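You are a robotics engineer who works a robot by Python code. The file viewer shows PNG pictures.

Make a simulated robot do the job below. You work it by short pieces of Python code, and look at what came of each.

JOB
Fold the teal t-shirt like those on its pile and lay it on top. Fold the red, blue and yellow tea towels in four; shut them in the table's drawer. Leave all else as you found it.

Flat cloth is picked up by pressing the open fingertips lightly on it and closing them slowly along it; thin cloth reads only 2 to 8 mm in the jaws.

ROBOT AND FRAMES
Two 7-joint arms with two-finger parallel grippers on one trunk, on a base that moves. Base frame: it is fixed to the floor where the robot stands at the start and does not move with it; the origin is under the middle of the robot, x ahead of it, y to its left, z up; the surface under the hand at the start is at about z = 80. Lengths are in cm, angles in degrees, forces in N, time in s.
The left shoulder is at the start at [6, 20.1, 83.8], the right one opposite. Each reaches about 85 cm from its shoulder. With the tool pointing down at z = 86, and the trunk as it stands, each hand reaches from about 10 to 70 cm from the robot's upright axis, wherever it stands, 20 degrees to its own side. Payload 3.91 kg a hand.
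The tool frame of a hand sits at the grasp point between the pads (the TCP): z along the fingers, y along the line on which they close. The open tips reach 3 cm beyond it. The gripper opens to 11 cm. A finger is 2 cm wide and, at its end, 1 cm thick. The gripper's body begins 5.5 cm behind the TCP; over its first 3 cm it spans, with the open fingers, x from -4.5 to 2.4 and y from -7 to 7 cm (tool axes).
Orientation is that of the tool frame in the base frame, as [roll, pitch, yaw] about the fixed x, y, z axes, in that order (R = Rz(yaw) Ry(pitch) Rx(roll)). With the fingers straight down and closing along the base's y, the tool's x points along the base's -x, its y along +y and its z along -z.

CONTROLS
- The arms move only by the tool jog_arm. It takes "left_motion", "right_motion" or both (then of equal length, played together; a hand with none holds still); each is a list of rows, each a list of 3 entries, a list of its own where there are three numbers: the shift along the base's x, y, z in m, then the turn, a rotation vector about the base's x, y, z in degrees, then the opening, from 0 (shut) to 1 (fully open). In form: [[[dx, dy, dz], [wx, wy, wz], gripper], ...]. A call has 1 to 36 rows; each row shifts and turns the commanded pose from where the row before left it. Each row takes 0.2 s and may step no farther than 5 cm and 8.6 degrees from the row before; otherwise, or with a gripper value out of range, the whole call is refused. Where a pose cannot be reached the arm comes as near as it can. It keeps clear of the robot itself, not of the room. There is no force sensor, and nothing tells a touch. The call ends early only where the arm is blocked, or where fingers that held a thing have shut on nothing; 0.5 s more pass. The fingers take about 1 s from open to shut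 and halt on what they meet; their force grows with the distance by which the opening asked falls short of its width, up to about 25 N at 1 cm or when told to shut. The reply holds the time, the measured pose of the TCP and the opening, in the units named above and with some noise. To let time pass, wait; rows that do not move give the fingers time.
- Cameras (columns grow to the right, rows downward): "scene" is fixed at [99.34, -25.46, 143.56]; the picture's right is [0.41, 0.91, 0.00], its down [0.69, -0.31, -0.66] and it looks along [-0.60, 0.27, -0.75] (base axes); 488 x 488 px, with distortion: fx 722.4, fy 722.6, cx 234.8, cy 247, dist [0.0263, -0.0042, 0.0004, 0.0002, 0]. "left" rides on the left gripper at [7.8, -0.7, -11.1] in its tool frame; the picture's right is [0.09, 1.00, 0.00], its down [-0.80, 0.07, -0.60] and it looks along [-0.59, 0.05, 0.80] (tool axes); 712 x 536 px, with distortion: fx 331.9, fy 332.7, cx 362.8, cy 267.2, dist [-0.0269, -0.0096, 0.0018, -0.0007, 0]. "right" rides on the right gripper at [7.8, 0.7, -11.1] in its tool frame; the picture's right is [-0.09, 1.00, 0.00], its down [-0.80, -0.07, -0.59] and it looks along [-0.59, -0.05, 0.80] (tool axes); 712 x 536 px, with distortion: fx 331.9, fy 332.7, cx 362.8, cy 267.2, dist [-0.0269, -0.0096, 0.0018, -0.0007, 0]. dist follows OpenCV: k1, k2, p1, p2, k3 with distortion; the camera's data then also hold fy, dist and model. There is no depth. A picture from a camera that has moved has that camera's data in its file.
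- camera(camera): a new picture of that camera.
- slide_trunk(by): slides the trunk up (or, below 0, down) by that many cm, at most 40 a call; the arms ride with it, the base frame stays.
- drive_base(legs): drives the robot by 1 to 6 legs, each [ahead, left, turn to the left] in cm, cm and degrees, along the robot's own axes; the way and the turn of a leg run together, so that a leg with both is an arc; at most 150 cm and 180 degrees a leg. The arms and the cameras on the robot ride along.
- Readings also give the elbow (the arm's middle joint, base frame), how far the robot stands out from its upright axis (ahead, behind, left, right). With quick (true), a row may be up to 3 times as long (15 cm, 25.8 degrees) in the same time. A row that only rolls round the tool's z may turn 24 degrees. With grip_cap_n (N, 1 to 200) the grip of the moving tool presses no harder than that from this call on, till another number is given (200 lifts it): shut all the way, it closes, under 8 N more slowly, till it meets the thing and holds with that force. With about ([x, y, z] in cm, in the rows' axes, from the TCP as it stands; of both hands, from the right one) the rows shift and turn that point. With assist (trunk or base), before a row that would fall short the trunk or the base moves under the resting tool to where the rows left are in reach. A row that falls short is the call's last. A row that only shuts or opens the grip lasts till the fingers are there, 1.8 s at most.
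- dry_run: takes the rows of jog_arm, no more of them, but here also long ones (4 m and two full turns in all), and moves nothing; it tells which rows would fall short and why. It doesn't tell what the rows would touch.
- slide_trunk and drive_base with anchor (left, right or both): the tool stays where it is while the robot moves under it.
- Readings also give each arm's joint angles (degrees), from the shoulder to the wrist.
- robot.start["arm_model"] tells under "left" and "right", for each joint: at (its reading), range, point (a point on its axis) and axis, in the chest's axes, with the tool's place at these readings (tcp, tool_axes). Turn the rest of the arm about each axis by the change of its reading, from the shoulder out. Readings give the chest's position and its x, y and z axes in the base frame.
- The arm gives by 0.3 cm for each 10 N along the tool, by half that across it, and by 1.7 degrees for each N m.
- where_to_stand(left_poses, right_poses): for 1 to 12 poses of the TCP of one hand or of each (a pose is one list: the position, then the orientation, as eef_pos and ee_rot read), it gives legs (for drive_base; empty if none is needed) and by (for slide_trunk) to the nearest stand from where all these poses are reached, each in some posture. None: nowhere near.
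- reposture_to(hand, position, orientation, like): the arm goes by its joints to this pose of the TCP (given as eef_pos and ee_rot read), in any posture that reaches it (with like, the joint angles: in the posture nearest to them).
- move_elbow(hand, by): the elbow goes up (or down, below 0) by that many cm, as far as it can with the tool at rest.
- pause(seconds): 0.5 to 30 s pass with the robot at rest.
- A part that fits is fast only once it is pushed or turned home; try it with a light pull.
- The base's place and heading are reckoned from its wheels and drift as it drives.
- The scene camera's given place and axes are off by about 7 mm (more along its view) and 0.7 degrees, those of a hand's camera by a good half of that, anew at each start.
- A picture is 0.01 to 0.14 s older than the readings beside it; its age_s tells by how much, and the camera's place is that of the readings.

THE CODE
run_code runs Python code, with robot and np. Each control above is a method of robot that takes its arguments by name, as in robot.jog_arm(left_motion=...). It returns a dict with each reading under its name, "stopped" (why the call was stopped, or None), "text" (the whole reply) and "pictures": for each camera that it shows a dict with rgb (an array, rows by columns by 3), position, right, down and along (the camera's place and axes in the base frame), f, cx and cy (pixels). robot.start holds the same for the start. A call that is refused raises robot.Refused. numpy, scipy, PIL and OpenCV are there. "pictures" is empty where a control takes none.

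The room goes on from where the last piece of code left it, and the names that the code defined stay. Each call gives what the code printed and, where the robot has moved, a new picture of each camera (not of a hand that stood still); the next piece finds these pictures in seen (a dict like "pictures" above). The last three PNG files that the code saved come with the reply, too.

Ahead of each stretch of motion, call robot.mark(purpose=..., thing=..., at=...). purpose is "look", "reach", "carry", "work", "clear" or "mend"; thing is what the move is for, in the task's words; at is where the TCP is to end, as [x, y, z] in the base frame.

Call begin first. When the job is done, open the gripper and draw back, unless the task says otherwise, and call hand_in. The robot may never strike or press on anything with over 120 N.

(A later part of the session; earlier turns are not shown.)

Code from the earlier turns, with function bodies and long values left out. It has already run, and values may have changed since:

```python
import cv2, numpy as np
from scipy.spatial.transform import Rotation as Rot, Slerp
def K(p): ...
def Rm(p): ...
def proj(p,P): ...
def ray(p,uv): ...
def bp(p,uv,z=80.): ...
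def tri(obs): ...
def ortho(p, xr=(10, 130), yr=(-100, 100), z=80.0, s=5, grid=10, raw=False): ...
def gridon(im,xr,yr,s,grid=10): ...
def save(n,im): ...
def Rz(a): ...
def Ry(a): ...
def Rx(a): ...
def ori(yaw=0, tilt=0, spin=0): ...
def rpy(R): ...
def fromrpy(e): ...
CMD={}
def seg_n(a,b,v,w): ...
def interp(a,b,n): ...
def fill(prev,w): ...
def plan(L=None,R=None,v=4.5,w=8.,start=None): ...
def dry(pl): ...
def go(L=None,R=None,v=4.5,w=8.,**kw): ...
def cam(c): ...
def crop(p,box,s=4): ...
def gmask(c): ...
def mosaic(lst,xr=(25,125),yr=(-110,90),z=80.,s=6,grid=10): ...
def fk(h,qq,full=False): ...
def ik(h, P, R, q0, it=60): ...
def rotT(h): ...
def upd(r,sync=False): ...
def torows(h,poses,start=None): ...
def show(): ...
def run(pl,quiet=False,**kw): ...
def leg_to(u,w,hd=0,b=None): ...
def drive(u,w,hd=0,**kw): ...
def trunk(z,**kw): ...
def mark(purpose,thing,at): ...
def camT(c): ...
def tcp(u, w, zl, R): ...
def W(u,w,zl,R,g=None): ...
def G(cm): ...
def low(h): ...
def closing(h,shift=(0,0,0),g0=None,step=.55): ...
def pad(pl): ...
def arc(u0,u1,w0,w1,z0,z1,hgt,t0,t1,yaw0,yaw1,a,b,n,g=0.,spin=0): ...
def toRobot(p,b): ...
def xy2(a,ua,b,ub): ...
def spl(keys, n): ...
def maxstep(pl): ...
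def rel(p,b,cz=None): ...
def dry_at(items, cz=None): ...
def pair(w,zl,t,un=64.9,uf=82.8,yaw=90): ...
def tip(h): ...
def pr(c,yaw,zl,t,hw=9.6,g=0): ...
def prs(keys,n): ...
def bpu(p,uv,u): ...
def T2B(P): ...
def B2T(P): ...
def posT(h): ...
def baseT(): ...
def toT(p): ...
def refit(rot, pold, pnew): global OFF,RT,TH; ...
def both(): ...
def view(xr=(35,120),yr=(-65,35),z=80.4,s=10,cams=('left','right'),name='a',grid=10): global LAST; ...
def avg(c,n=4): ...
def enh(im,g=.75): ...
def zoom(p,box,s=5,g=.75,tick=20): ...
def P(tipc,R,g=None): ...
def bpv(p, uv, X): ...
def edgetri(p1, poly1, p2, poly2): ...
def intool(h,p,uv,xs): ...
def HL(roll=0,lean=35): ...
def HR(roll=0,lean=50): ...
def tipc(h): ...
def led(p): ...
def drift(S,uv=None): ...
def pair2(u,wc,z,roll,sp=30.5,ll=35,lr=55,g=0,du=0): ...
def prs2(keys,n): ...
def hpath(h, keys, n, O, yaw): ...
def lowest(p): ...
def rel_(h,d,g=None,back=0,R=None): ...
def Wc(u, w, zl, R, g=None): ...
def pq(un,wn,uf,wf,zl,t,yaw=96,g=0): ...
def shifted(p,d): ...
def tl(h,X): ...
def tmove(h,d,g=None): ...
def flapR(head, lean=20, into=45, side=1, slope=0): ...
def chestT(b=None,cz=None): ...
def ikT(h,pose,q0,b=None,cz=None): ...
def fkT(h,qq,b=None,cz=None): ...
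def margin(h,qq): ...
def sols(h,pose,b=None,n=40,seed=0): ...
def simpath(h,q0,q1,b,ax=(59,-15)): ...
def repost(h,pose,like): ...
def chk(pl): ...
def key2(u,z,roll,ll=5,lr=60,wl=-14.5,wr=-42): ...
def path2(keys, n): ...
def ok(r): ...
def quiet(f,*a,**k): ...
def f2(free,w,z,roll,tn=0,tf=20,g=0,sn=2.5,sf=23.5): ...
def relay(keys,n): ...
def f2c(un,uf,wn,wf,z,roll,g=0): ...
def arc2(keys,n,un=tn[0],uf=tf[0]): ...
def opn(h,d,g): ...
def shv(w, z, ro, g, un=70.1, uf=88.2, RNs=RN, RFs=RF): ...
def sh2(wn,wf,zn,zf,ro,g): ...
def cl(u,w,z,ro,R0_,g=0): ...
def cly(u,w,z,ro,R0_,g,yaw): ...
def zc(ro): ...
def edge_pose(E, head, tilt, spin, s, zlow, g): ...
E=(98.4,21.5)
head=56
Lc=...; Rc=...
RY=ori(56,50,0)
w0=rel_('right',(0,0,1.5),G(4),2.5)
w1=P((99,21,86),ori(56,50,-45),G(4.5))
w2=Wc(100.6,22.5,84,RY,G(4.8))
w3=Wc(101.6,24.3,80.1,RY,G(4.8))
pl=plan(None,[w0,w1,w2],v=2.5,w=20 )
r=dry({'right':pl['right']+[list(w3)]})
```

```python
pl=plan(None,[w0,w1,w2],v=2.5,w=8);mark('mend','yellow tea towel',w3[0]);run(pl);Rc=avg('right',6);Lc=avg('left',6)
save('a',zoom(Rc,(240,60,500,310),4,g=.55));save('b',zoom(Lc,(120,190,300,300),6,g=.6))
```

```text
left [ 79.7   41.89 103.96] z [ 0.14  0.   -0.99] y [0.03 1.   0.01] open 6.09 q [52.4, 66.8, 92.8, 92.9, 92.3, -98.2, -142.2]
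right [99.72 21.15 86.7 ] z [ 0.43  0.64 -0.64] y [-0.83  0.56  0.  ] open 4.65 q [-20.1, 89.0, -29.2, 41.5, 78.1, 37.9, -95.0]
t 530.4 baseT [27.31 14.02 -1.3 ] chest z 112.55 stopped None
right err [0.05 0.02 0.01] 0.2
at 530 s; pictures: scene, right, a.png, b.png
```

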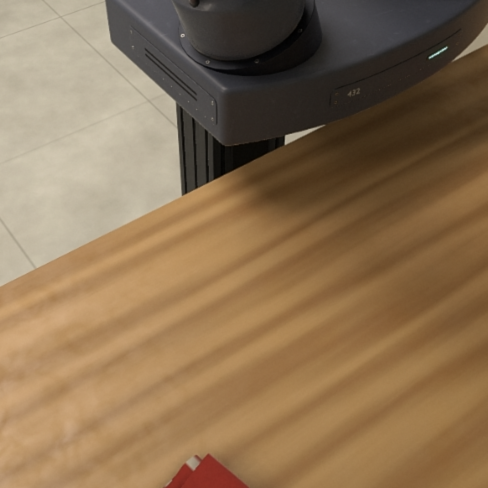

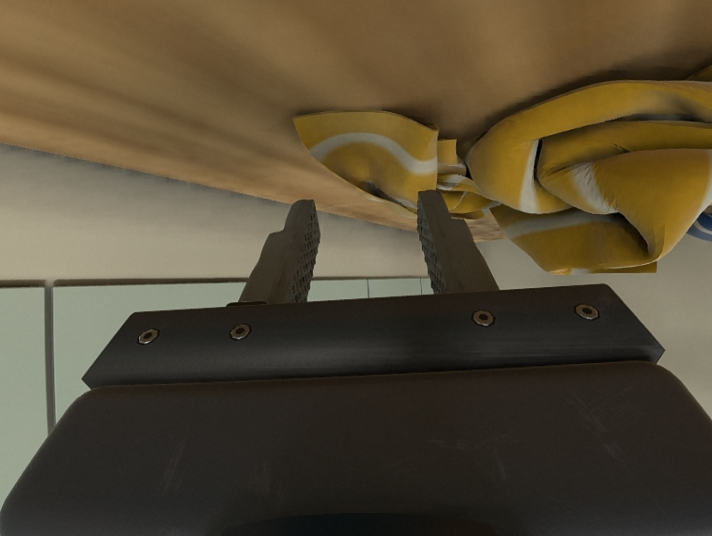

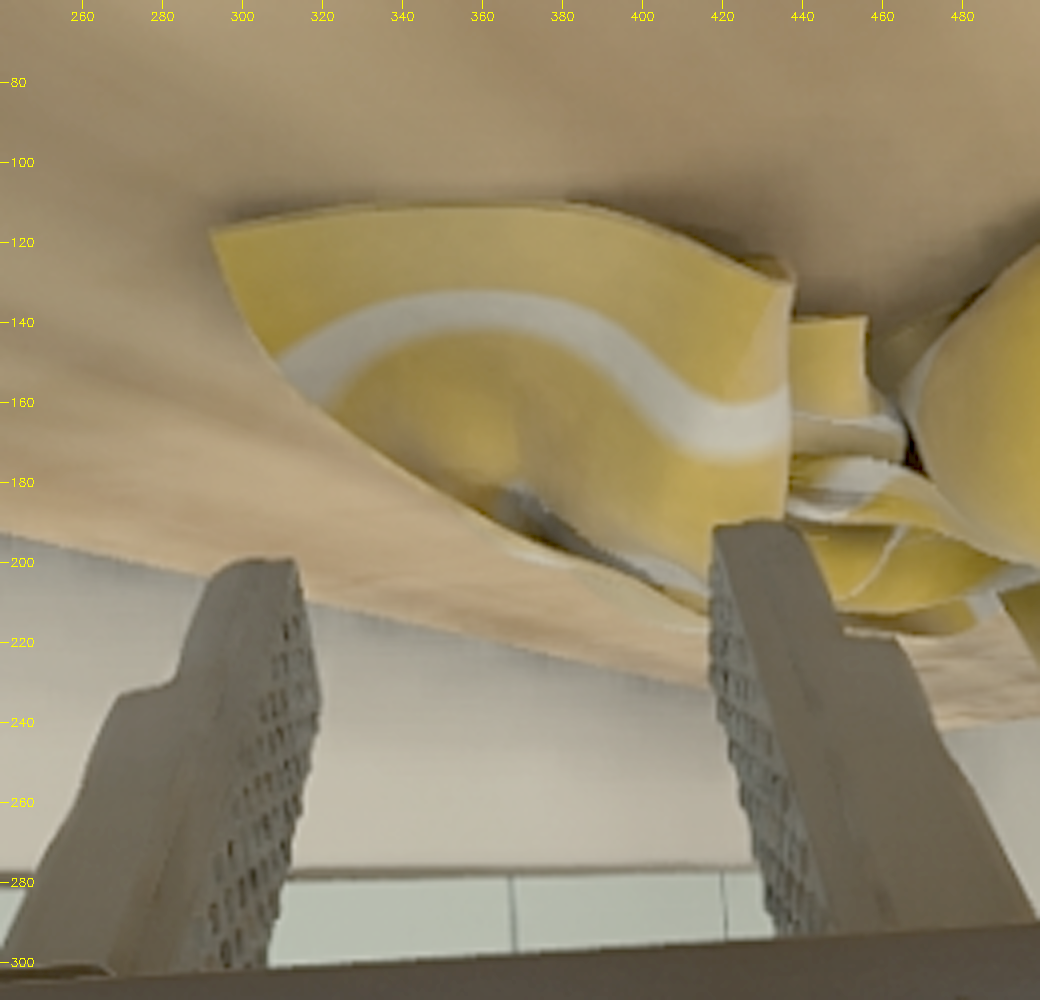

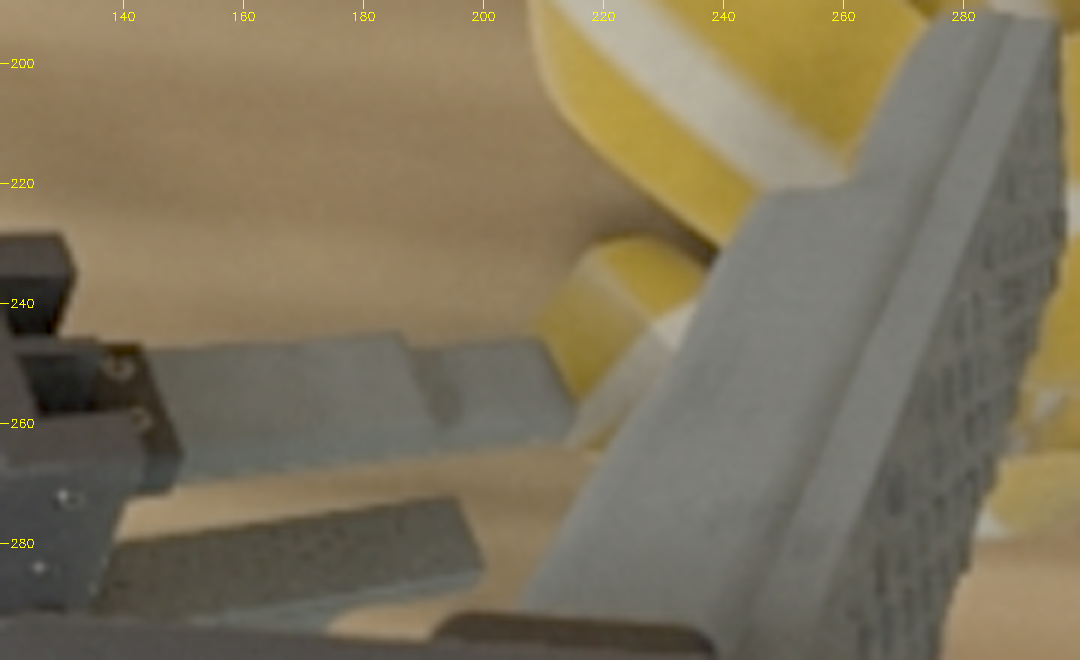

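```python
X=tri([(Lc,(216,264)),(Rc,(314,155))]);print('s1',X,tl('right',X[0]))
X=tri([(Lc,(286,279)),(Rc,(375,199))]);print('s2?',X,tl('right',X[0]))
X=tri([(Lc,(216,232)),(Rc,(437,131))]);print('kink',X,tl('right',X[0]))
for z in(80.2,80.6,81,81.5):
    Q=bp(Rc,[(292,117),(350,111),(360,137)],z);print(z,Q.tolist(),[tl('right',q).tolist() for q in Q])
```

```text
s1 (array([103.52,  22.49,  80.87]), array([0.1, 0.1])) [ 2.4 -2.4  6.2]
s2? (array([106.14,  31.95,  80.86]), array([0.02, 0.02])) [-3.6  0.7 13.4]
kink (array([97.38, 24.1 , 81.2 ]), array([0.17, 0.17])) [3.5 3.6 4.4]
80.2 [[102.14, 19.91, 80.2], [99.99, 21.33, 80.2], [101.21, 23.63, 80.2]] [[4.8, -2.7, 4.4], [4.8, -0.1, 4.4], [3.1, 0.1, 6.4]]
80.6 [[101.59, 19.42, 80.6], [99.55, 20.76, 80.6], [100.71, 22.94, 80.6]] [[4.9, -2.5, 3.6], [4.9, -0.1, 3.6], [3.4, 0.2, 5.5]]
81 [[101.05, 18.92, 81.0], [99.12, 20.19, 81.0], [100.21, 22.25, 81.0]] [[5.1, -2.4, 2.8], [5.1, -0.0, 2.8], [3.6, 0.2, 4.6]]
81.5 [[100.37, 18.3, 81.5], [98.58, 19.48, 81.5], [99.59, 21.39, 81.5]] [[5.3, -2.1, 1.8], [5.3, 0.0, 1.8], [3.9, 0.2, 3.4]]
at 530 s; pictures: none, as the robot has not moved
```

```python
RY=ori(60,50,0);g=G(4.6)
pl=plan(None,[Wc(102.4,23.4,81.5,RY,g),Wc(102.4,23.4,79.92,RY,g)],v=[1.5,.55]);r=dry(pl)
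if ok(r):
    run(pl);print(low('right'));Rc=avg('right',6);save('a',zoom(Rc,(240,120,500,310),4,g=.55))
```

```text
dry 6 rows step 1 : every row is in reach
left [ 79.68  41.89 103.98] z [ 0.14  0.   -0.99] y [0.03 1.   0.01] open 6.09 q [52.4, 66.8, 92.8, 92.9, 92.3, -98.2, -142.2]
right [101.65  22.04  82.8 ] z [ 0.38  0.67 -0.64] y [-0.87  0.5   0.  ] open 4.65 q [-12.9, 103.1, -34.4, 14.7, 71.1, 44.8, -82.0]
t 531.8 baseT [27.31 14.02 -1.3 ] chest z 112.56 stopped None
right err [0.08 0.07 0.19] 0.3
80.11
at 532 s; pictures: scene, right, a.png
```

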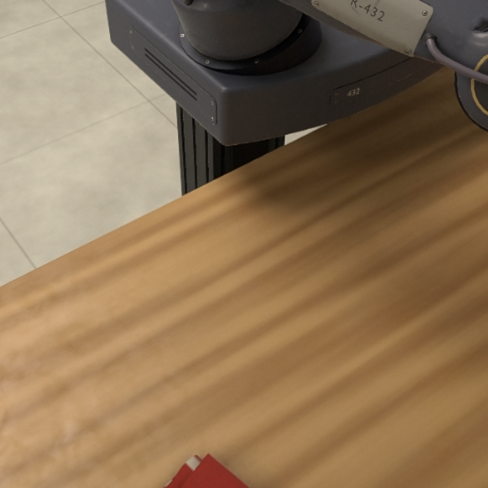

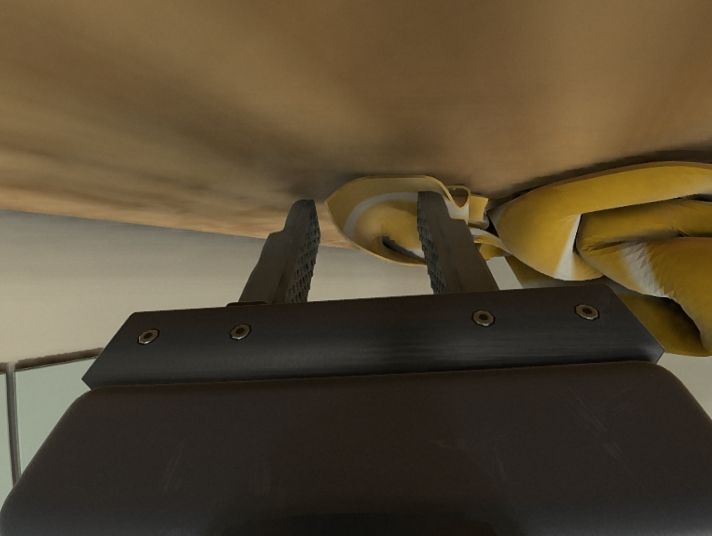

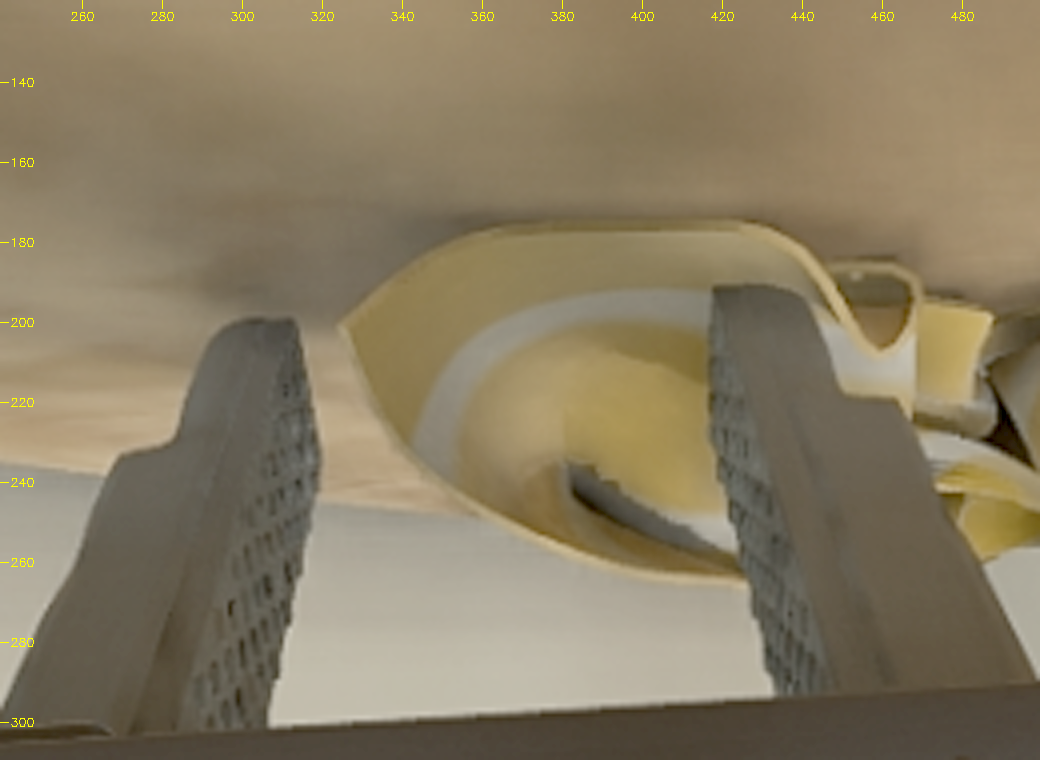

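```python
run({'right':closing('right',RY[:,1]*2.0)+[[CMD['right'][0]+RY[:,1]*2.0,RY,0.]]});Rc=avg('right',6);save('a',zoom(Rc,(270,140,470,310),5,g=.55))
```

```text
left [ 79.7   41.89 103.96] z [ 0.14  0.   -0.99] y [0.03 1.   0.01] open 6.09 q [52.4, 66.9, 92.8, 92.9, 92.3, -98.2, -142.3]
right [99.99 22.95 82.8 ] z [ 0.39  0.67 -0.64] y [-0.86  0.5   0.  ] open 0.49 q [-16.8, 98.2, -29.9, 27.8, 74.4, 40.8, -90.8]
t 533.9 baseT [27.31 14.02 -1.3 ] chest z 112.55 stopped None
right err [ 0.15 -0.02  0.19] 0.4
at 534 s; pictures: scene, right, a.png
```

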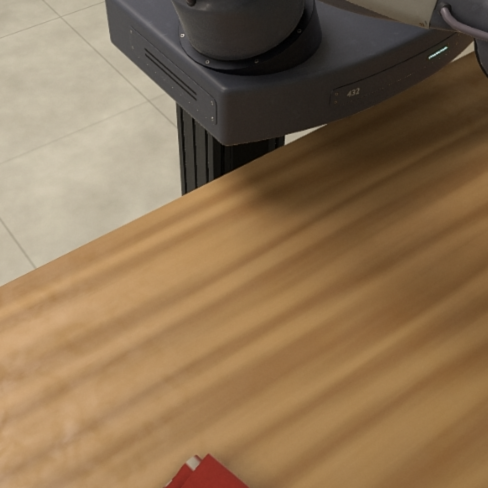

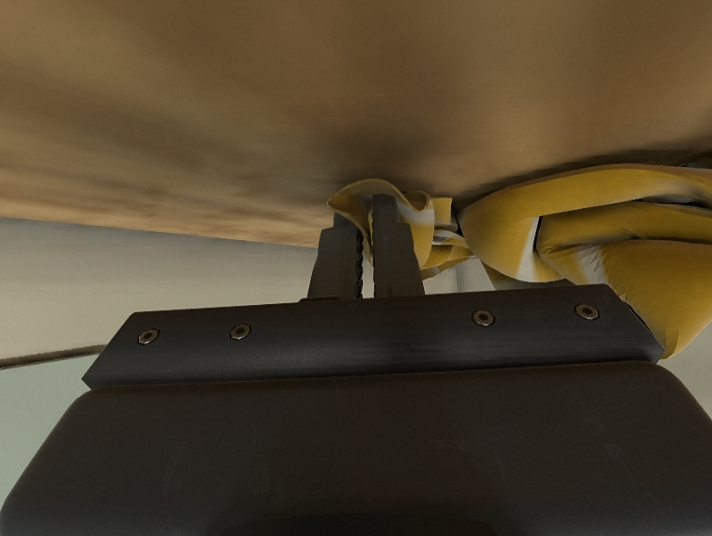

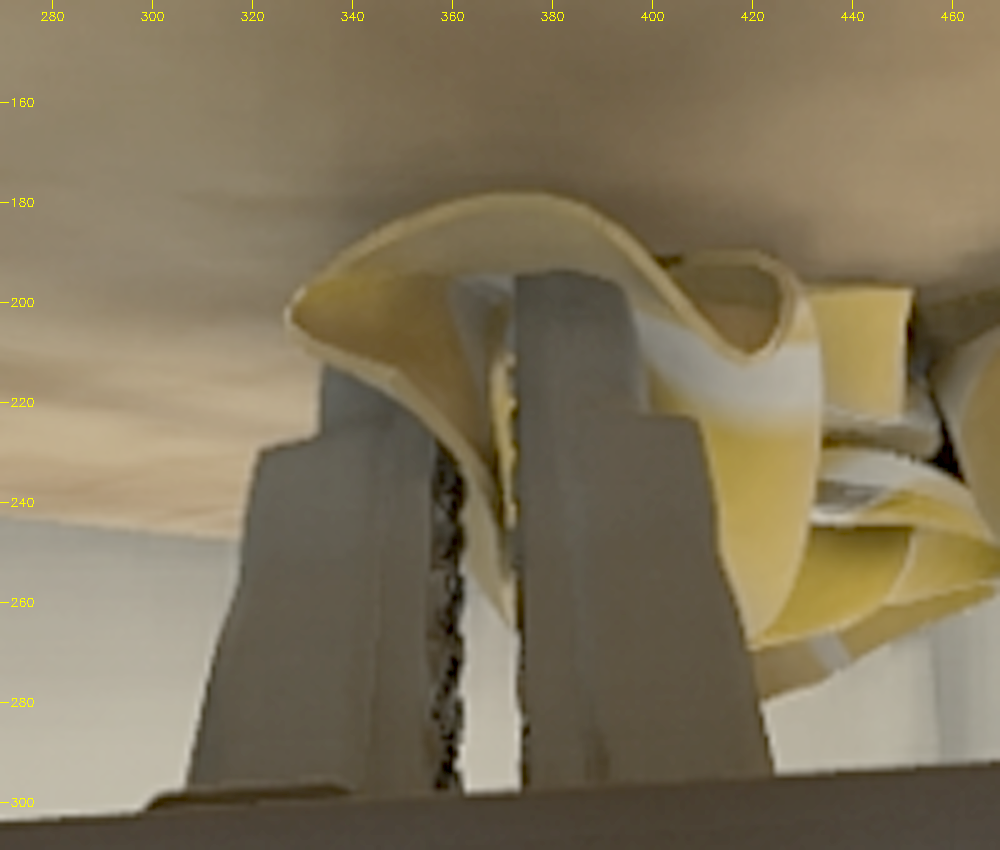

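```python
Rw=[P((99.5,24,86),ori(60,50,0),0),P((92,20,110),ori(65,50,0),0),P((81,8,135),ori(72,50,0),0),P((76,3,149),ori(72,55,0),0)]
for RLn in (ori(-50,80,0),ori(-50,80,90),ori(-50,80,-90)):
    Lw=[P((78,43,103),ori(-5,12,0),G(6)),P((72,45,110),Rot.from_rotvec(.35*Rot.from_matrix(RLn@CMD['left'][1].T).as_rotvec()).as_matrix()@CMD['left'][1],G(5)),P((66,36,116),Rot.from_rotvec(.75*Rot.from_matrix(RLn@CMD['left'][1].T).as_rotvec()).as_matrix()@CMD['left'][1],G(5)),P((64,24,118),RLn,G(4.5))]
    pl=plan(Lw,Rw,v=[2,4.2,4.2,4.2]);r=dry(pl)
```

```text
dry 22 rows step 1 : every row is in reach
dry 22 rows step 1 : every row is in reach
dry 23 rows step 1 : left hand would fall short: row 10, 11, 12, 13, 14, 15, 16, 17, 18 (row 10: joint 7 at its end (1 is at the shoulder); short by 0.9 cm and 4.0 degrees; another posture of the arm reaches the last pose; with assist the robot looks for a place from which the rows are in reach)
at 534 s; pictures: scene
```

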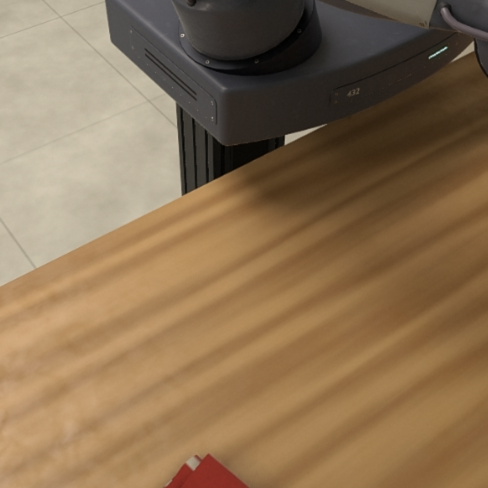

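```python
RLn=ori(-50,80,0)
def slerp(R0_,R1_,t): return Rot.from_rotvec(t*Rot.from_matrix(R1_@R0_.T).as_rotvec()).as_matrix()@R0_
Lw=[P((78,43,103),ori(-5,12,0),G(6)),P((72,45,110),slerp(CMD['left'][1],RLn,.35),G(5)),P((66,36,116),slerp(CMD['left'][1],RLn,.75),G(5)),P((64,24,118),RLn,G(4.5))]
pl=plan(Lw,Rw,v=[2,4.2,4.2,4.2]);mark('carry','yellow tea towel',Rw[-1][0]);run(pl)
```

```text
left [ 62.09  26.25 118.55] z [ 0.63 -0.75 -0.17] y [ 0.77  0.64 -0.  ] open 4.38 q [72.0, 92.1, 133.1, 145.6, 88.0, -60.7, -155.7]
right [ 75.29   0.6  150.72] z [ 0.25  0.78 -0.58] y [-0.95  0.31  0.  ] open 0.21 q [-30.4, 26.4, -45.4, 29.3, 57.2, 107.3, -56.0]
t 539.6 baseT [27.31 14.02 -1.3 ] chest z 112.53 stopped None
left err [-0.01 -0.01  0.03] 0.2
right err [ 0.05 -0.06 -0.  ] 0.1
at 540 s; pictures: scene, right, left
```

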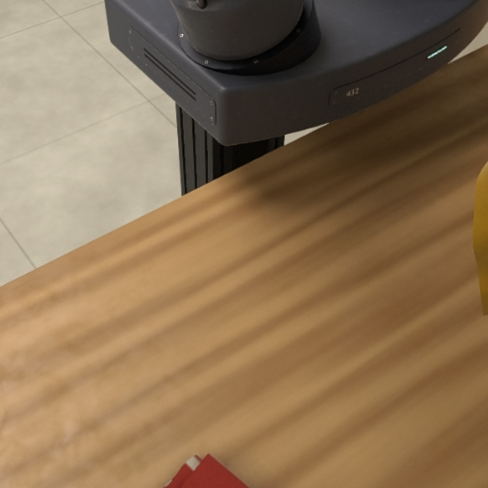

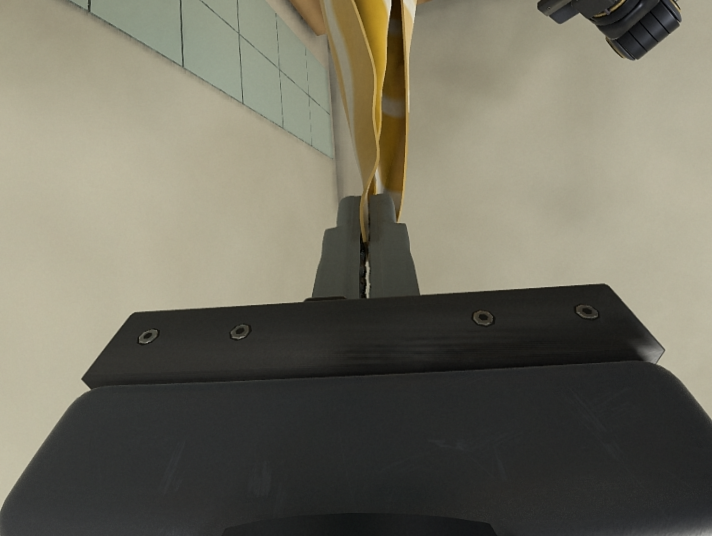

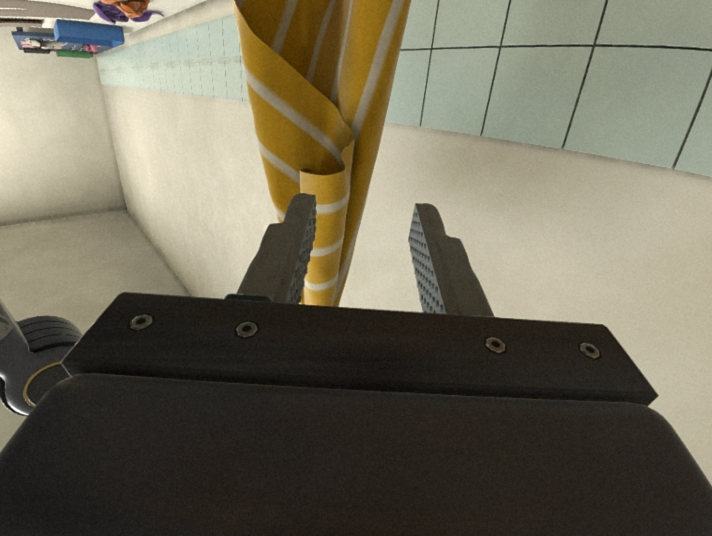

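```python
Lc=avg('left',6);Rc=avg('right',6)
save('a',zoom(Lc,(210,0,430,310),4,g=.6));save('b',zoom(Rc,(290,0,450,260),4,g=.6))
```

```text
at 545 s; pictures: a.png, b.png
```

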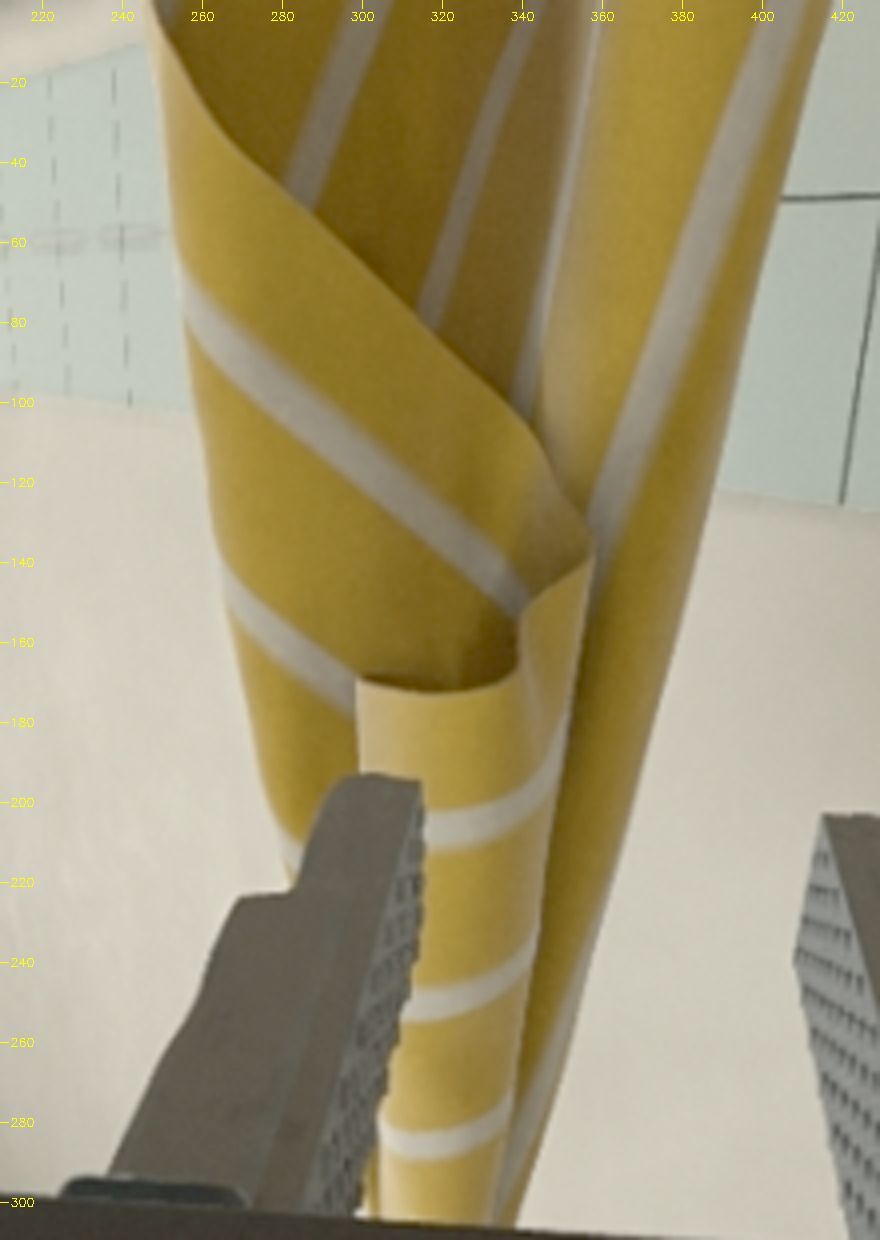

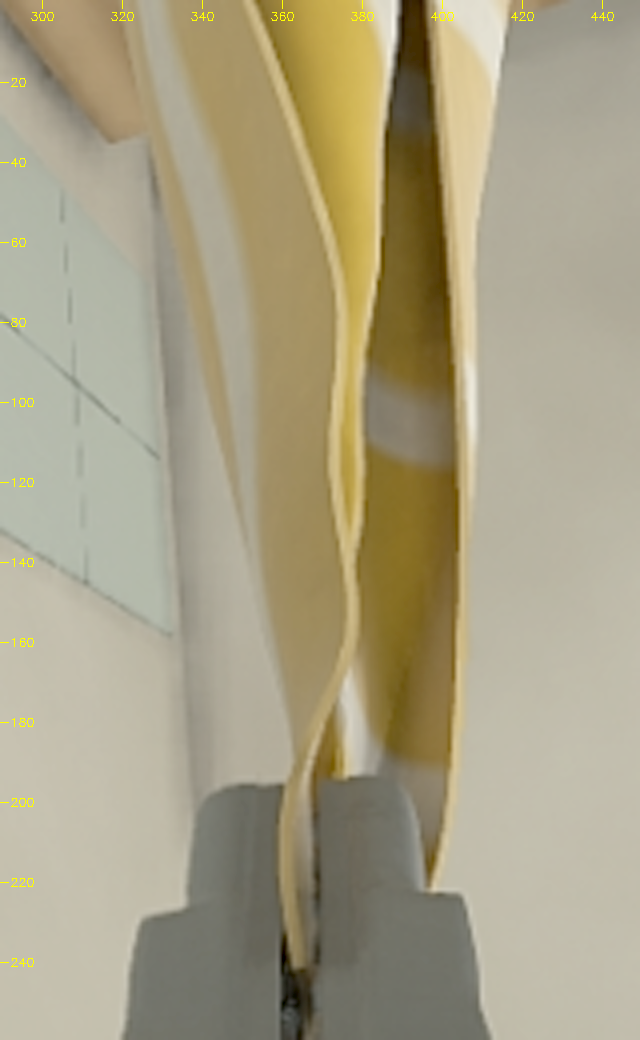

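```python
d=ray(Lc,[(320,172),(320,207),(320,250),(320,286)]);c=Lc['position'];print(np.round(c,1))
hor=np.linalg.norm(d[:,:2],axis=1);sl=d[:,2]/hor;print(sl,np.degrees(np.arctan2(d[:,1],d[:,0])))
D=np.array([3.1,4.85,4.85])/np.diff(sl);print(D)
for D_ in (31,33,35):
    dd=ray(Lc,[(320,172),(299,169),(340,165)]);print(D_,np.round(c+dd*(D_/np.linalg.norm(dd[:,:2],axis=1))[:,None],1).tolist())
print(tipc('right'))
```

```text
[ 53.6  35.2 112.9]
[0.19402156 0.29976394 0.44398132 0.5792356 ] [-55.37758159 -55.16457361 -54.87985288 -54.61760822]
[29.31653552 33.62978687 35.85838669]
31 [[71.2, 9.7, 118.9], [69.7, 8.7, 118.8], [72.7, 10.7, 118.2]]
33 [[72.4, 8.0, 119.3], [70.7, 7.0, 119.2], [73.9, 9.2, 118.5]]
35 [[73.5, 6.4, 119.7], [71.7, 5.2, 119.5], [75.1, 7.6, 118.9]]
[ 76.   3. 149.]
at 545 s; pictures: none, as the robot has not moved
```

```python
def ML(roll=0,lean=50): return Ry(-roll)@ori(-90,lean)
C=np.array([70.6,7.1,119.1])
def flap_pose(C,head,lean,into,side,flip,s_lat,depth,off,g):
    # lower (inner) finger's pad edge: s_lat along the long edge, depth above it, off behind the flap
    R=flapR(head,lean,into,side);n=Rz(head)@[1.,0,0];e=side*Rz(head)@np.array([0,1.,0])
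    if flip: R=R@Rz(180)
    y=R[:,1]*np.sign(R[:,1]@n)
    return P(C+s_lat*e+[0,0,depth]+off*n-y*g/2,R,G(g))
for head in(-30,-45):
  for into in (30,42):
    for flip in (0,1):
        a=flap_pose(C,head,20,into,1,flip,1,-4,-3,4.2);b=flap_pose(C,head,20,into,1,flip,2.2,1.5,2,4.2)
        Hf=HL(20,60) if flip else ML(20,60)
        mid=P((70,20,128),slerp(b[1],Hf,.5),0);fin=P((70,30,138),Hf,0)
        r=quiet(dry,plan([a,b,mid,fin],None));print(head,into,flip,r['text'][:170])
```

```text
-30 30 0 left hand would fall short: row 2, 3, 4, 5, 6, 7, 8, 9, 10, 11, 12, 13, 14, 25, 26, 27, 28, 29, 30, 31, 32 (row 2: joint 4 at its end (1 is at the shoulder); short by 0.5
-30 30 1 every row is in reach
-30 42 0 left hand would fall short: row 2, 3, 4, 5, 6, 7, 8, 9, 10, 11, 12, 13, 24, 25, 26, 27, 28, 29 (row 2: joint 4 at its end (1 is at the shoulder); short by 0.3 cm and 2.0 
-30 42 1 every row is in reach
-45 30 0 left hand would fall short: row 2, 3, 4, 5, 6, 7, 8, 9, 10, 11, 12, 13, 23, 24, 25, 26, 27, 28, 29 (row 2: joint 4 at its end (1 is at the shoulder); short by 0.4 cm and 
-45 30 1 every row is in reach
-45 42 0 left hand would fall short: row 3, 4, 5, 6, 7, 8, 9, 10, 11, 12, 20, 21, 22, 24, 26, 27, 28 (row 3: joint 4 at its end (1 is at the shoulder); short by 1.3 cm and 8.0 deg
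-45 42 1 every row is in reach
at 545 s; pictures: scene
```

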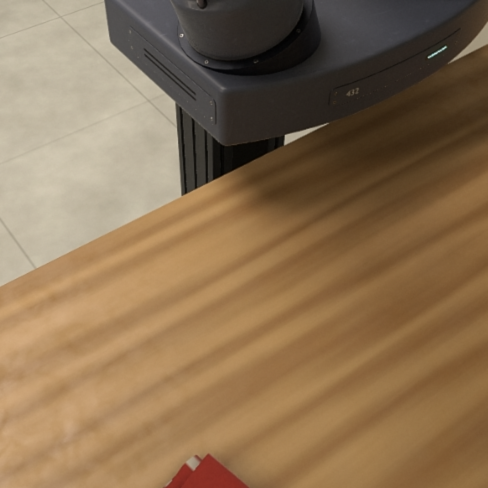

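```python
a=flap_pose(C,-38,20,35,1,1,.8,-4.5,-3.5,4.2)
pl=plan([P((65,17,114),slerp(CMD['left'][1],a[1],.6),G(4.2)),a],None);r=dry(pl);print(min(lowest(p) for p in pl['left']))
if ok(r):
    L0=Lc;mark('reach','yellow tea towel',C);run(pl);Lc=avg('left',6);save('a',zoom(Lc,(200,0,560,310),3.2,g=.6))
```

```text
dry 17 rows step 1 : every row is in reach
98.7
left [ 65.38  11.58 113.38] z [ 0.63 -0.13  0.77] y [ 0.52 -0.66 -0.54] open 4.38 q [35.3, 118.1, 56.2, 123.4, -88.3, -81.2, 25.4]
right [ 75.28   0.51 150.72] z [ 0.25  0.78 -0.57] y [-0.95  0.31  0.  ] open 0.21 q [-30.6, 26.2, -45.4, 29.6, 57.1, 107.2, -56.1]
t 551.0 baseT [27.31 14.02 -1.3 ] chest z 112.55 stopped None
left err [ 0.02 -0.09 -0.04] 0.3
at 551 s; pictures: scene, left, a.png
```

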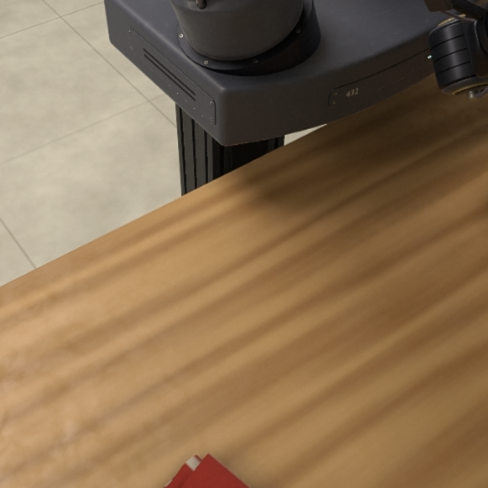

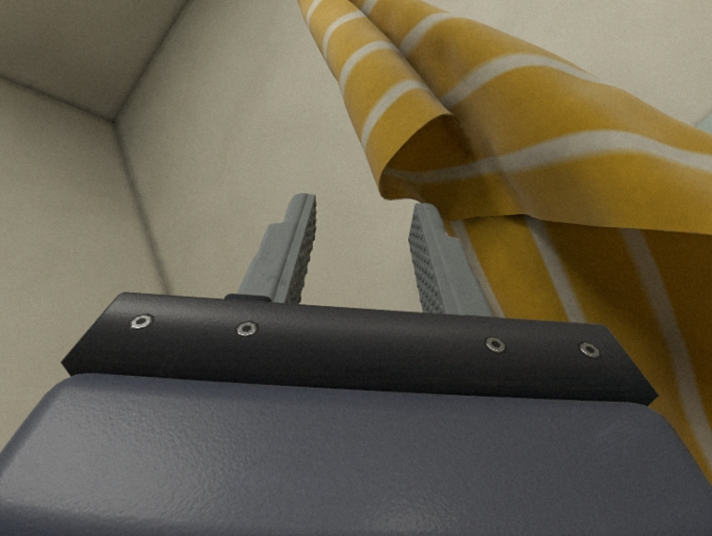

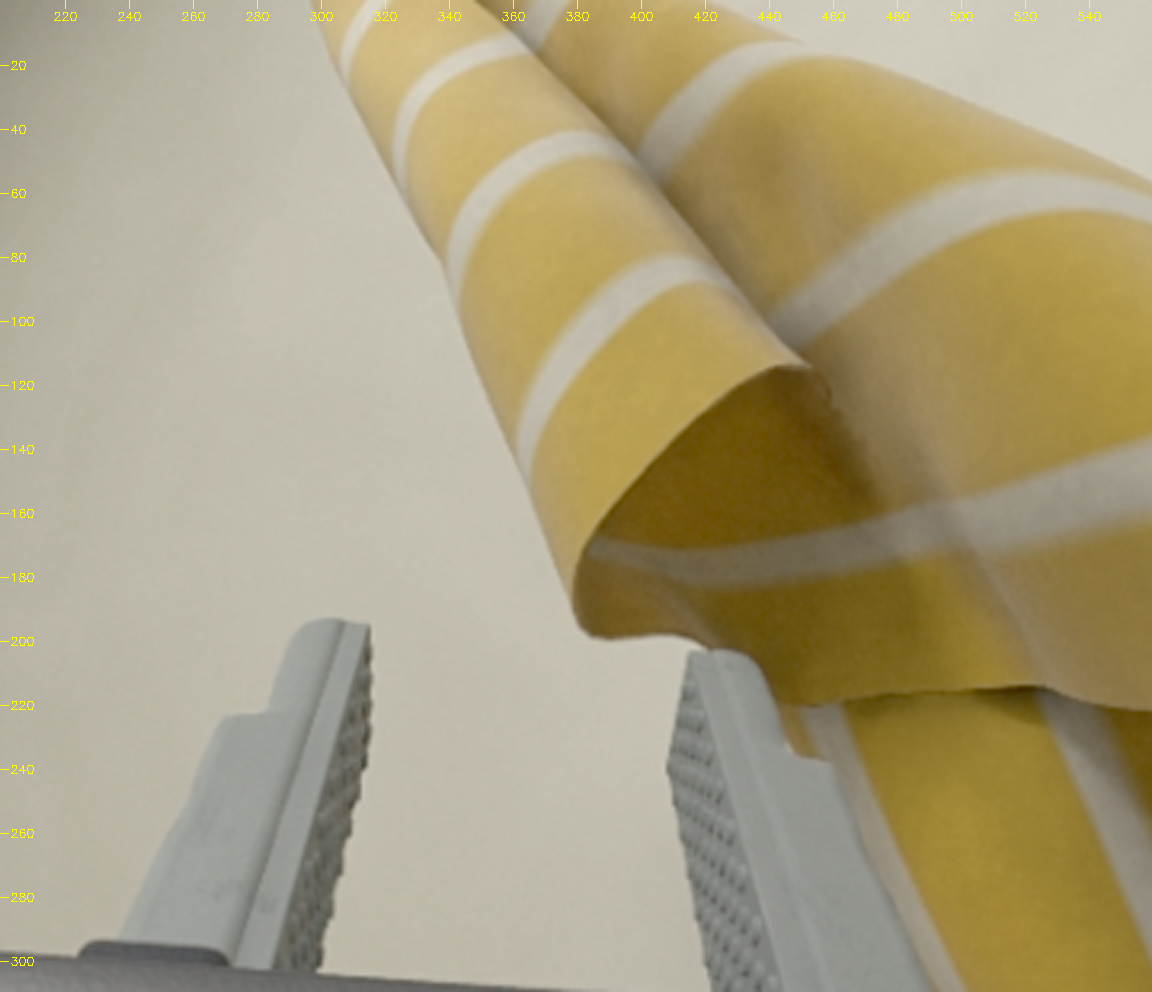

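```python
def dens(pts,n=12):
    pts=np.array(pts,float);return np.vstack([a+(b-a)*t for a,b in zip(pts[:-1],pts[1:]) for t in np.linspace(0,1,n,endpoint=False)]+[pts[-1]])
E2=dens([(458,125),(452,115),(443,113),(425,124),(405,144),(388,164),(380,180),(380,193),(388,199),(410,198),(440,219)])
for uv in [(299,169),(304,171),(312,172.5),(320,172.5),(330,171),(338,167),(340,158),(341,150),(357,137)]:
    rs=[(tri([(L0,uv),(Lc,tuple(p))]),p) for p in E2];res=np.array([x[0][1][0] for x in rs])
    idx=[i for i in range(len(res)) if res[i]<.12 and res[i]<=res[max(i-1,0)] and res[i]<=res[min(i+1,len(res)-1)]]
    print(uv,[(rs[i][0][0].tolist(),np.round(rs[i][1]).tolist()) for i in idx][:3], res.min())
print(tri([(L0,(320,207)),(Lc,(385,100))]),tri([(L0,(320,250)),(Lc,(358,56))]))
```

```text
(299, 169) [([72.5, 3.96, 119.83], [454.0, 118.0]), ([69.72, 8.56, 118.81], [388.0, 164.0]), ([69.69, 8.63, 118.78], [387.0, 165.0])] 0.01
(304, 171) [([73.19, 3.87, 120.08], [455.0, 120.0]), ([70.09, 8.81, 118.96], [386.0, 168.0]), ([70.06, 8.88, 118.93], [385.0, 169.0])] 0.01
(312, 172.5) [([74.29, 3.75, 120.32], [458.0, 125.0]), ([70.53, 9.47, 118.98], [381.0, 179.0])] 0.0
(320, 172.5) [([71.1, 9.9, 118.93], [380.0, 188.0])] 0.0
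(330, 171) [([72.04, 10.13, 118.8], [385.0, 196.0])] 0.0
(338, 167) [([73.37, 9.55, 118.62], [401.0, 198.0])] 0.01
(340, 158) [([74.02, 8.96, 117.88], [418.0, 203.0])] 0.02
(341, 150) [([74.25, 8.76, 117.15], [428.0, 210.0])] 0.04
(357, 137) [] 0.38
(array([ 73.09,   6.29, 124.03]), array([0.84, 0.84])) (array([ 73.8 ,   5.45, 129.54]), array([0.86, 0.86]))
at 551 s; pictures: none, as the robot has not moved
```

```python
def fp(pad_,head,lean,into,side,flip,g):
    R=flapR(head,lean,into,side);n=Rz(head)@[1.,0,0]
    if flip: R=R@Rz(180)
    y=R[:,1]*np.sign(R[:,1]@n)
    return P(np.array(pad_,float)-y*g/2,R,G(g))
for head in (15,5,-5):
    a=fp((71,6.8,115.3),head,10,35,1,1,4.2);b=fp((72.3,6.8,121.6),head,10,35,1,1,4.2)
    Hf=HL(20,60);mid=P((68,18,128),slerp(b[1],Hf,.5),0);fin=P((70,30,138),Hf,0)
    r=quiet(dry,plan([a,b,mid,fin],None));print(head,r['text'][:200])
```

```text
15 left hand would fall short: row 18, 19, 20, 21, 22, 23, 24, 25, 26, 27 (row 18: joint 2, 6 at its end (1 is at the shoulder); short by 1.8 cm and 8.0 degrees; another posture of the arm reaches the la
5 every row is in reach
-5 every row is in reach
at 551 s; pictures: scene
```

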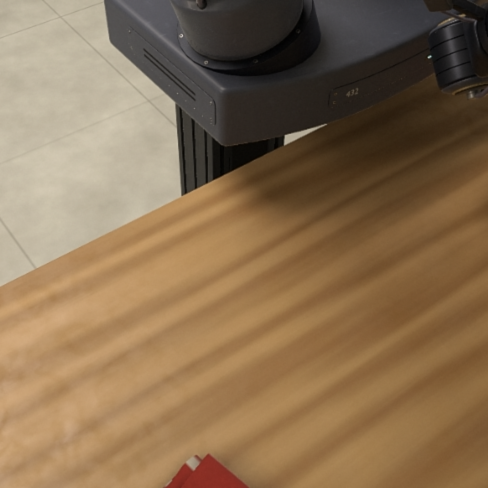

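```python
a=fp((70.6,6.8,115.6),5,10,35,1,1,4.2);L1=Lc
go([a],None,v=2);Lc=avg('left',6);save('a',zoom(Lc,(240,40,560,310),3.6,g=.6))
```

```text
left [ 67.25   6.24 114.26] z [0.56 0.19 0.8 ] y [ 0.82 -0.03 -0.57] open 4.38 q [9.2, 118.1, 64.7, 101.4, -88.3, -106.2, -12.7]
right [ 75.29   0.42 150.72] z [ 0.25  0.78 -0.57] y [-0.95  0.31  0.  ] open 0.21 q [-30.5, 26.3, -45.4, 29.4, 57.2, 107.3, -56.0]
t 553.5 baseT [27.31 14.02 -1.3 ] chest z 112.52 stopped None
left err [ 0.06 -0.05 -0.11] 0.2
at 554 s; pictures: scene, left, a.png
```

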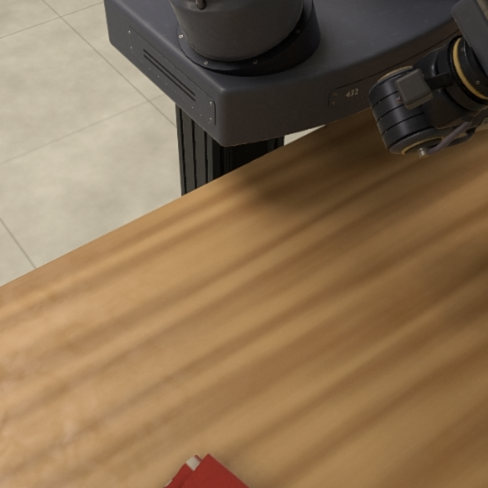

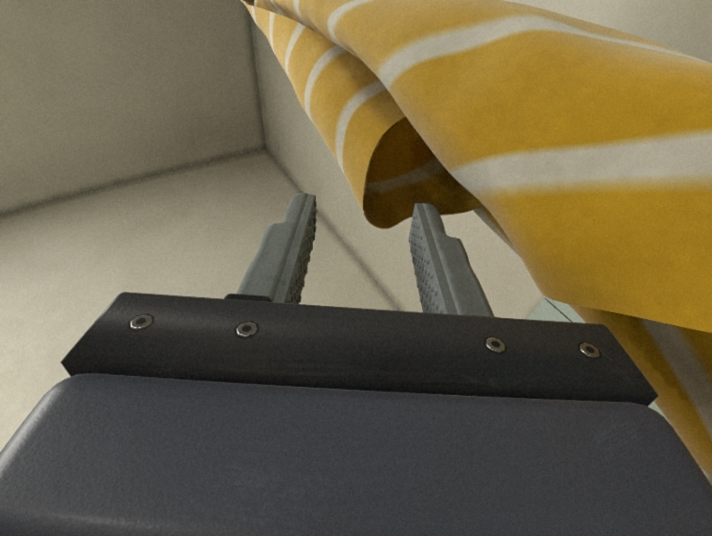

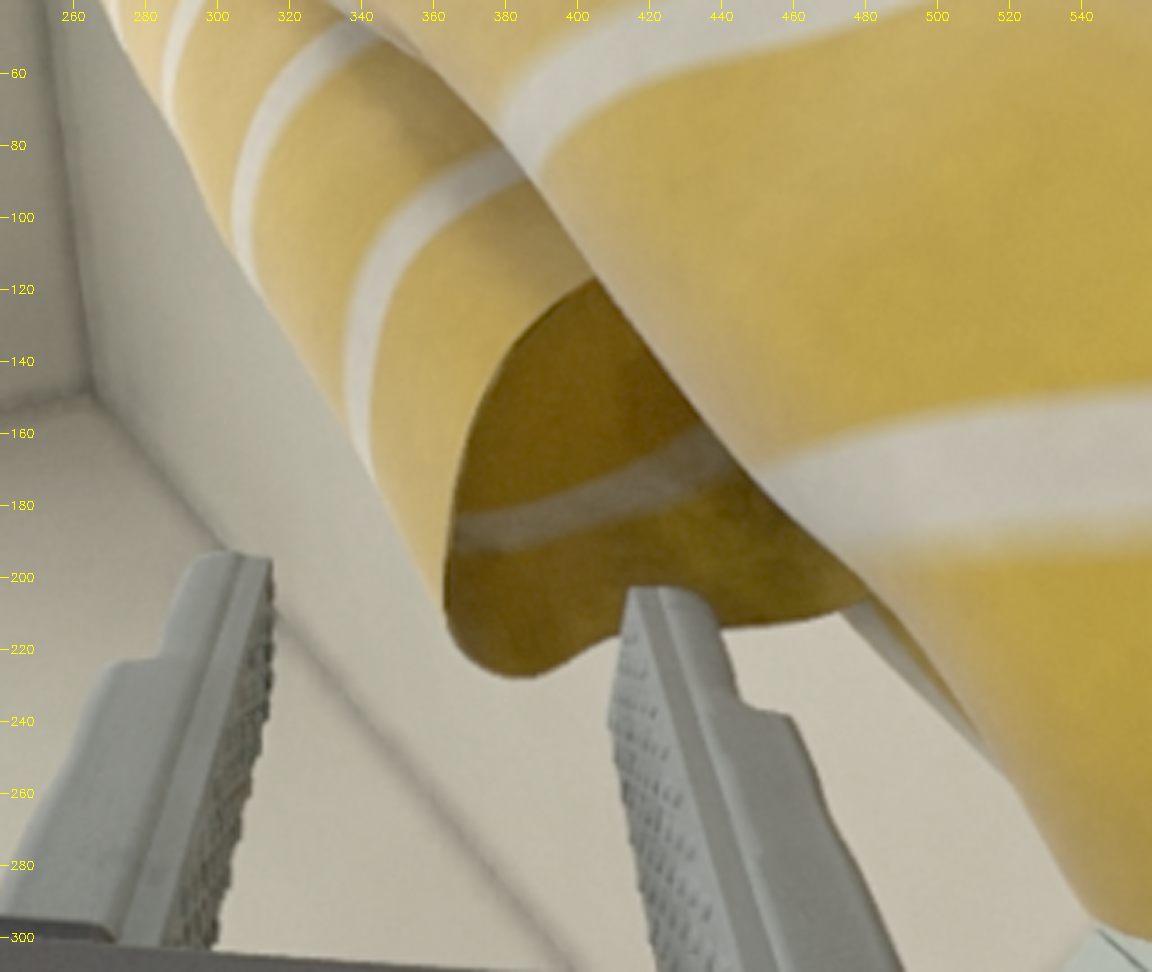

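```python
E3=dens([(405,117),(392,125),(381,137),(372,155),(366,178),(363,205),(367,218),(378,227),(392,227),(412,216)])
for uv in [(458,125),(452,115),(443,113),(434,118),(425,124),(415,133),(405,144),(396,154),(388,164),(380,180)]:
    rs=[(tri([(L1,uv),(Lc,tuple(p))]),p) for p in E3];res=np.array([x[0][1][0] for x in rs])
    idx=[i for i in range(len(res)) if res[i]<.1 and res[i]<=res[max(i-1,0)] and res[i]<=res[min(i+1,len(res)-1)]]
    print(uv,[(rs[i][0][0].tolist(),np.round(rs[i][1]).tolist(),np.round(proj(L0,rs[i][0][0])).tolist()) for i in idx][:3], res.min())
print(Lc['position'],L1['position'])
for uv1,uv2 in [((443,105),(385,78)),((475,160),(450,176)),((527,214),(545,297))]: print(tri([(L1,uv1),(Lc,uv2)]))
```

```text
(458, 125) [([69.08, 4.73, 117.2], [366.0, 182.0], [272.0, 144.0])] 0.0
(452, 115) [([72.46, 3.93, 120.01], [391.0, 126.0], [298.0, 171.0]), ([72.37, 3.95, 119.95], [390.0, 127.0], [298.0, 170.0]), ([72.27, 3.96, 119.9], [389.0, 128.0], [297.0, 170.0])] 0.0
(443, 113) [] 0.1
(434, 118) [([73.23, 4.69, 121.18], [388.0, 129.0], [308.0, 183.0]), ([73.01, 4.72, 121.05], [386.0, 131.0], [307.0, 182.0]), ([72.8, 4.75, 120.91], [385.0, 133.0], [305.0, 181.0])] 0.05
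(425, 124) [([74.46, 5.16, 122.24], [392.0, 125.0], [320.0, 193.0]), ([74.22, 5.19, 122.08], [390.0, 127.0], [318.0, 191.0]), ([73.98, 5.21, 121.93], [388.0, 129.0], [317.0, 190.0])] 0.0
(415, 133) [([76.75, 5.86, 123.88], [402.0, 119.0], [339.0, 206.0]), ([71.86, 6.23, 120.54], [370.0, 163.0], [305.0, 181.0]), ([71.74, 6.25, 120.43], [370.0, 165.0], [304.0, 180.0])] 0.0
(405, 144) [([71.49, 7.11, 120.22], [366.0, 180.0], [307.0, 180.0]), ([71.36, 7.13, 120.1], [366.0, 182.0], [306.0, 179.0])] 0.02
(396, 154) [([71.38, 7.9, 120.06], [364.0, 194.0], [310.0, 180.0])] 0.0
(388, 164) [([71.29, 8.65, 119.87], [363.0, 206.0], [314.0, 180.0])] 0.0
(380, 180) [([71.69, 9.68, 119.71], [368.0, 219.0], [324.0, 180.0])] 0.01
[ 61.10845907  -3.61327467 107.21      ] [ 53.60401353   7.65474633 107.98      ]
(array([ 74.58,   3.12, 123.  ]), array([0.52, 0.52]))
(array([ 73.36,   4.83, 116.64]), array([0.48, 0.48]))
(array([ 70.94,   5.02, 110.44]), array([1.55, 1.55]))
at 554 s; pictures: none, as the robot has not moved
```

```python
b1=fp((72.6,6.7,118.2),5,10,35,1,1,4.2);b2=fp((72.7,6.5,122.0),5,10,35,1,1,4.2)
pl=plan([b1,b2],None,v=1.);r=dry(pl)
if ok(r): run(pl);Lc=avg('left',6);save('a',zoom(Lc,(240,60,520,310),4,g=.6))
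```

```text
dry 8 rows step 1 : every row is in reach
left [ 69.37   5.95 120.72] z [0.56 0.19 0.8 ] y [ 0.82 -0.03 -0.57] open 4.38 q [5.7, 112.2, 72.9, 102.4, -81.0, -101.2, -15.0]
right [ 75.3    0.42 150.72] z [ 0.25  0.78 -0.57] y [-0.95  0.31  0.  ] open 0.21 q [-30.6, 26.3, -45.4, 29.4, 57.2, 107.3, -56.0]
t 555.7 baseT [27.31 14.02 -1.3 ] chest z 112.52 stopped None
left err [ 0.07 -0.03 -0.05] 0.2
at 556 s; pictures: scene, left, a.png
```

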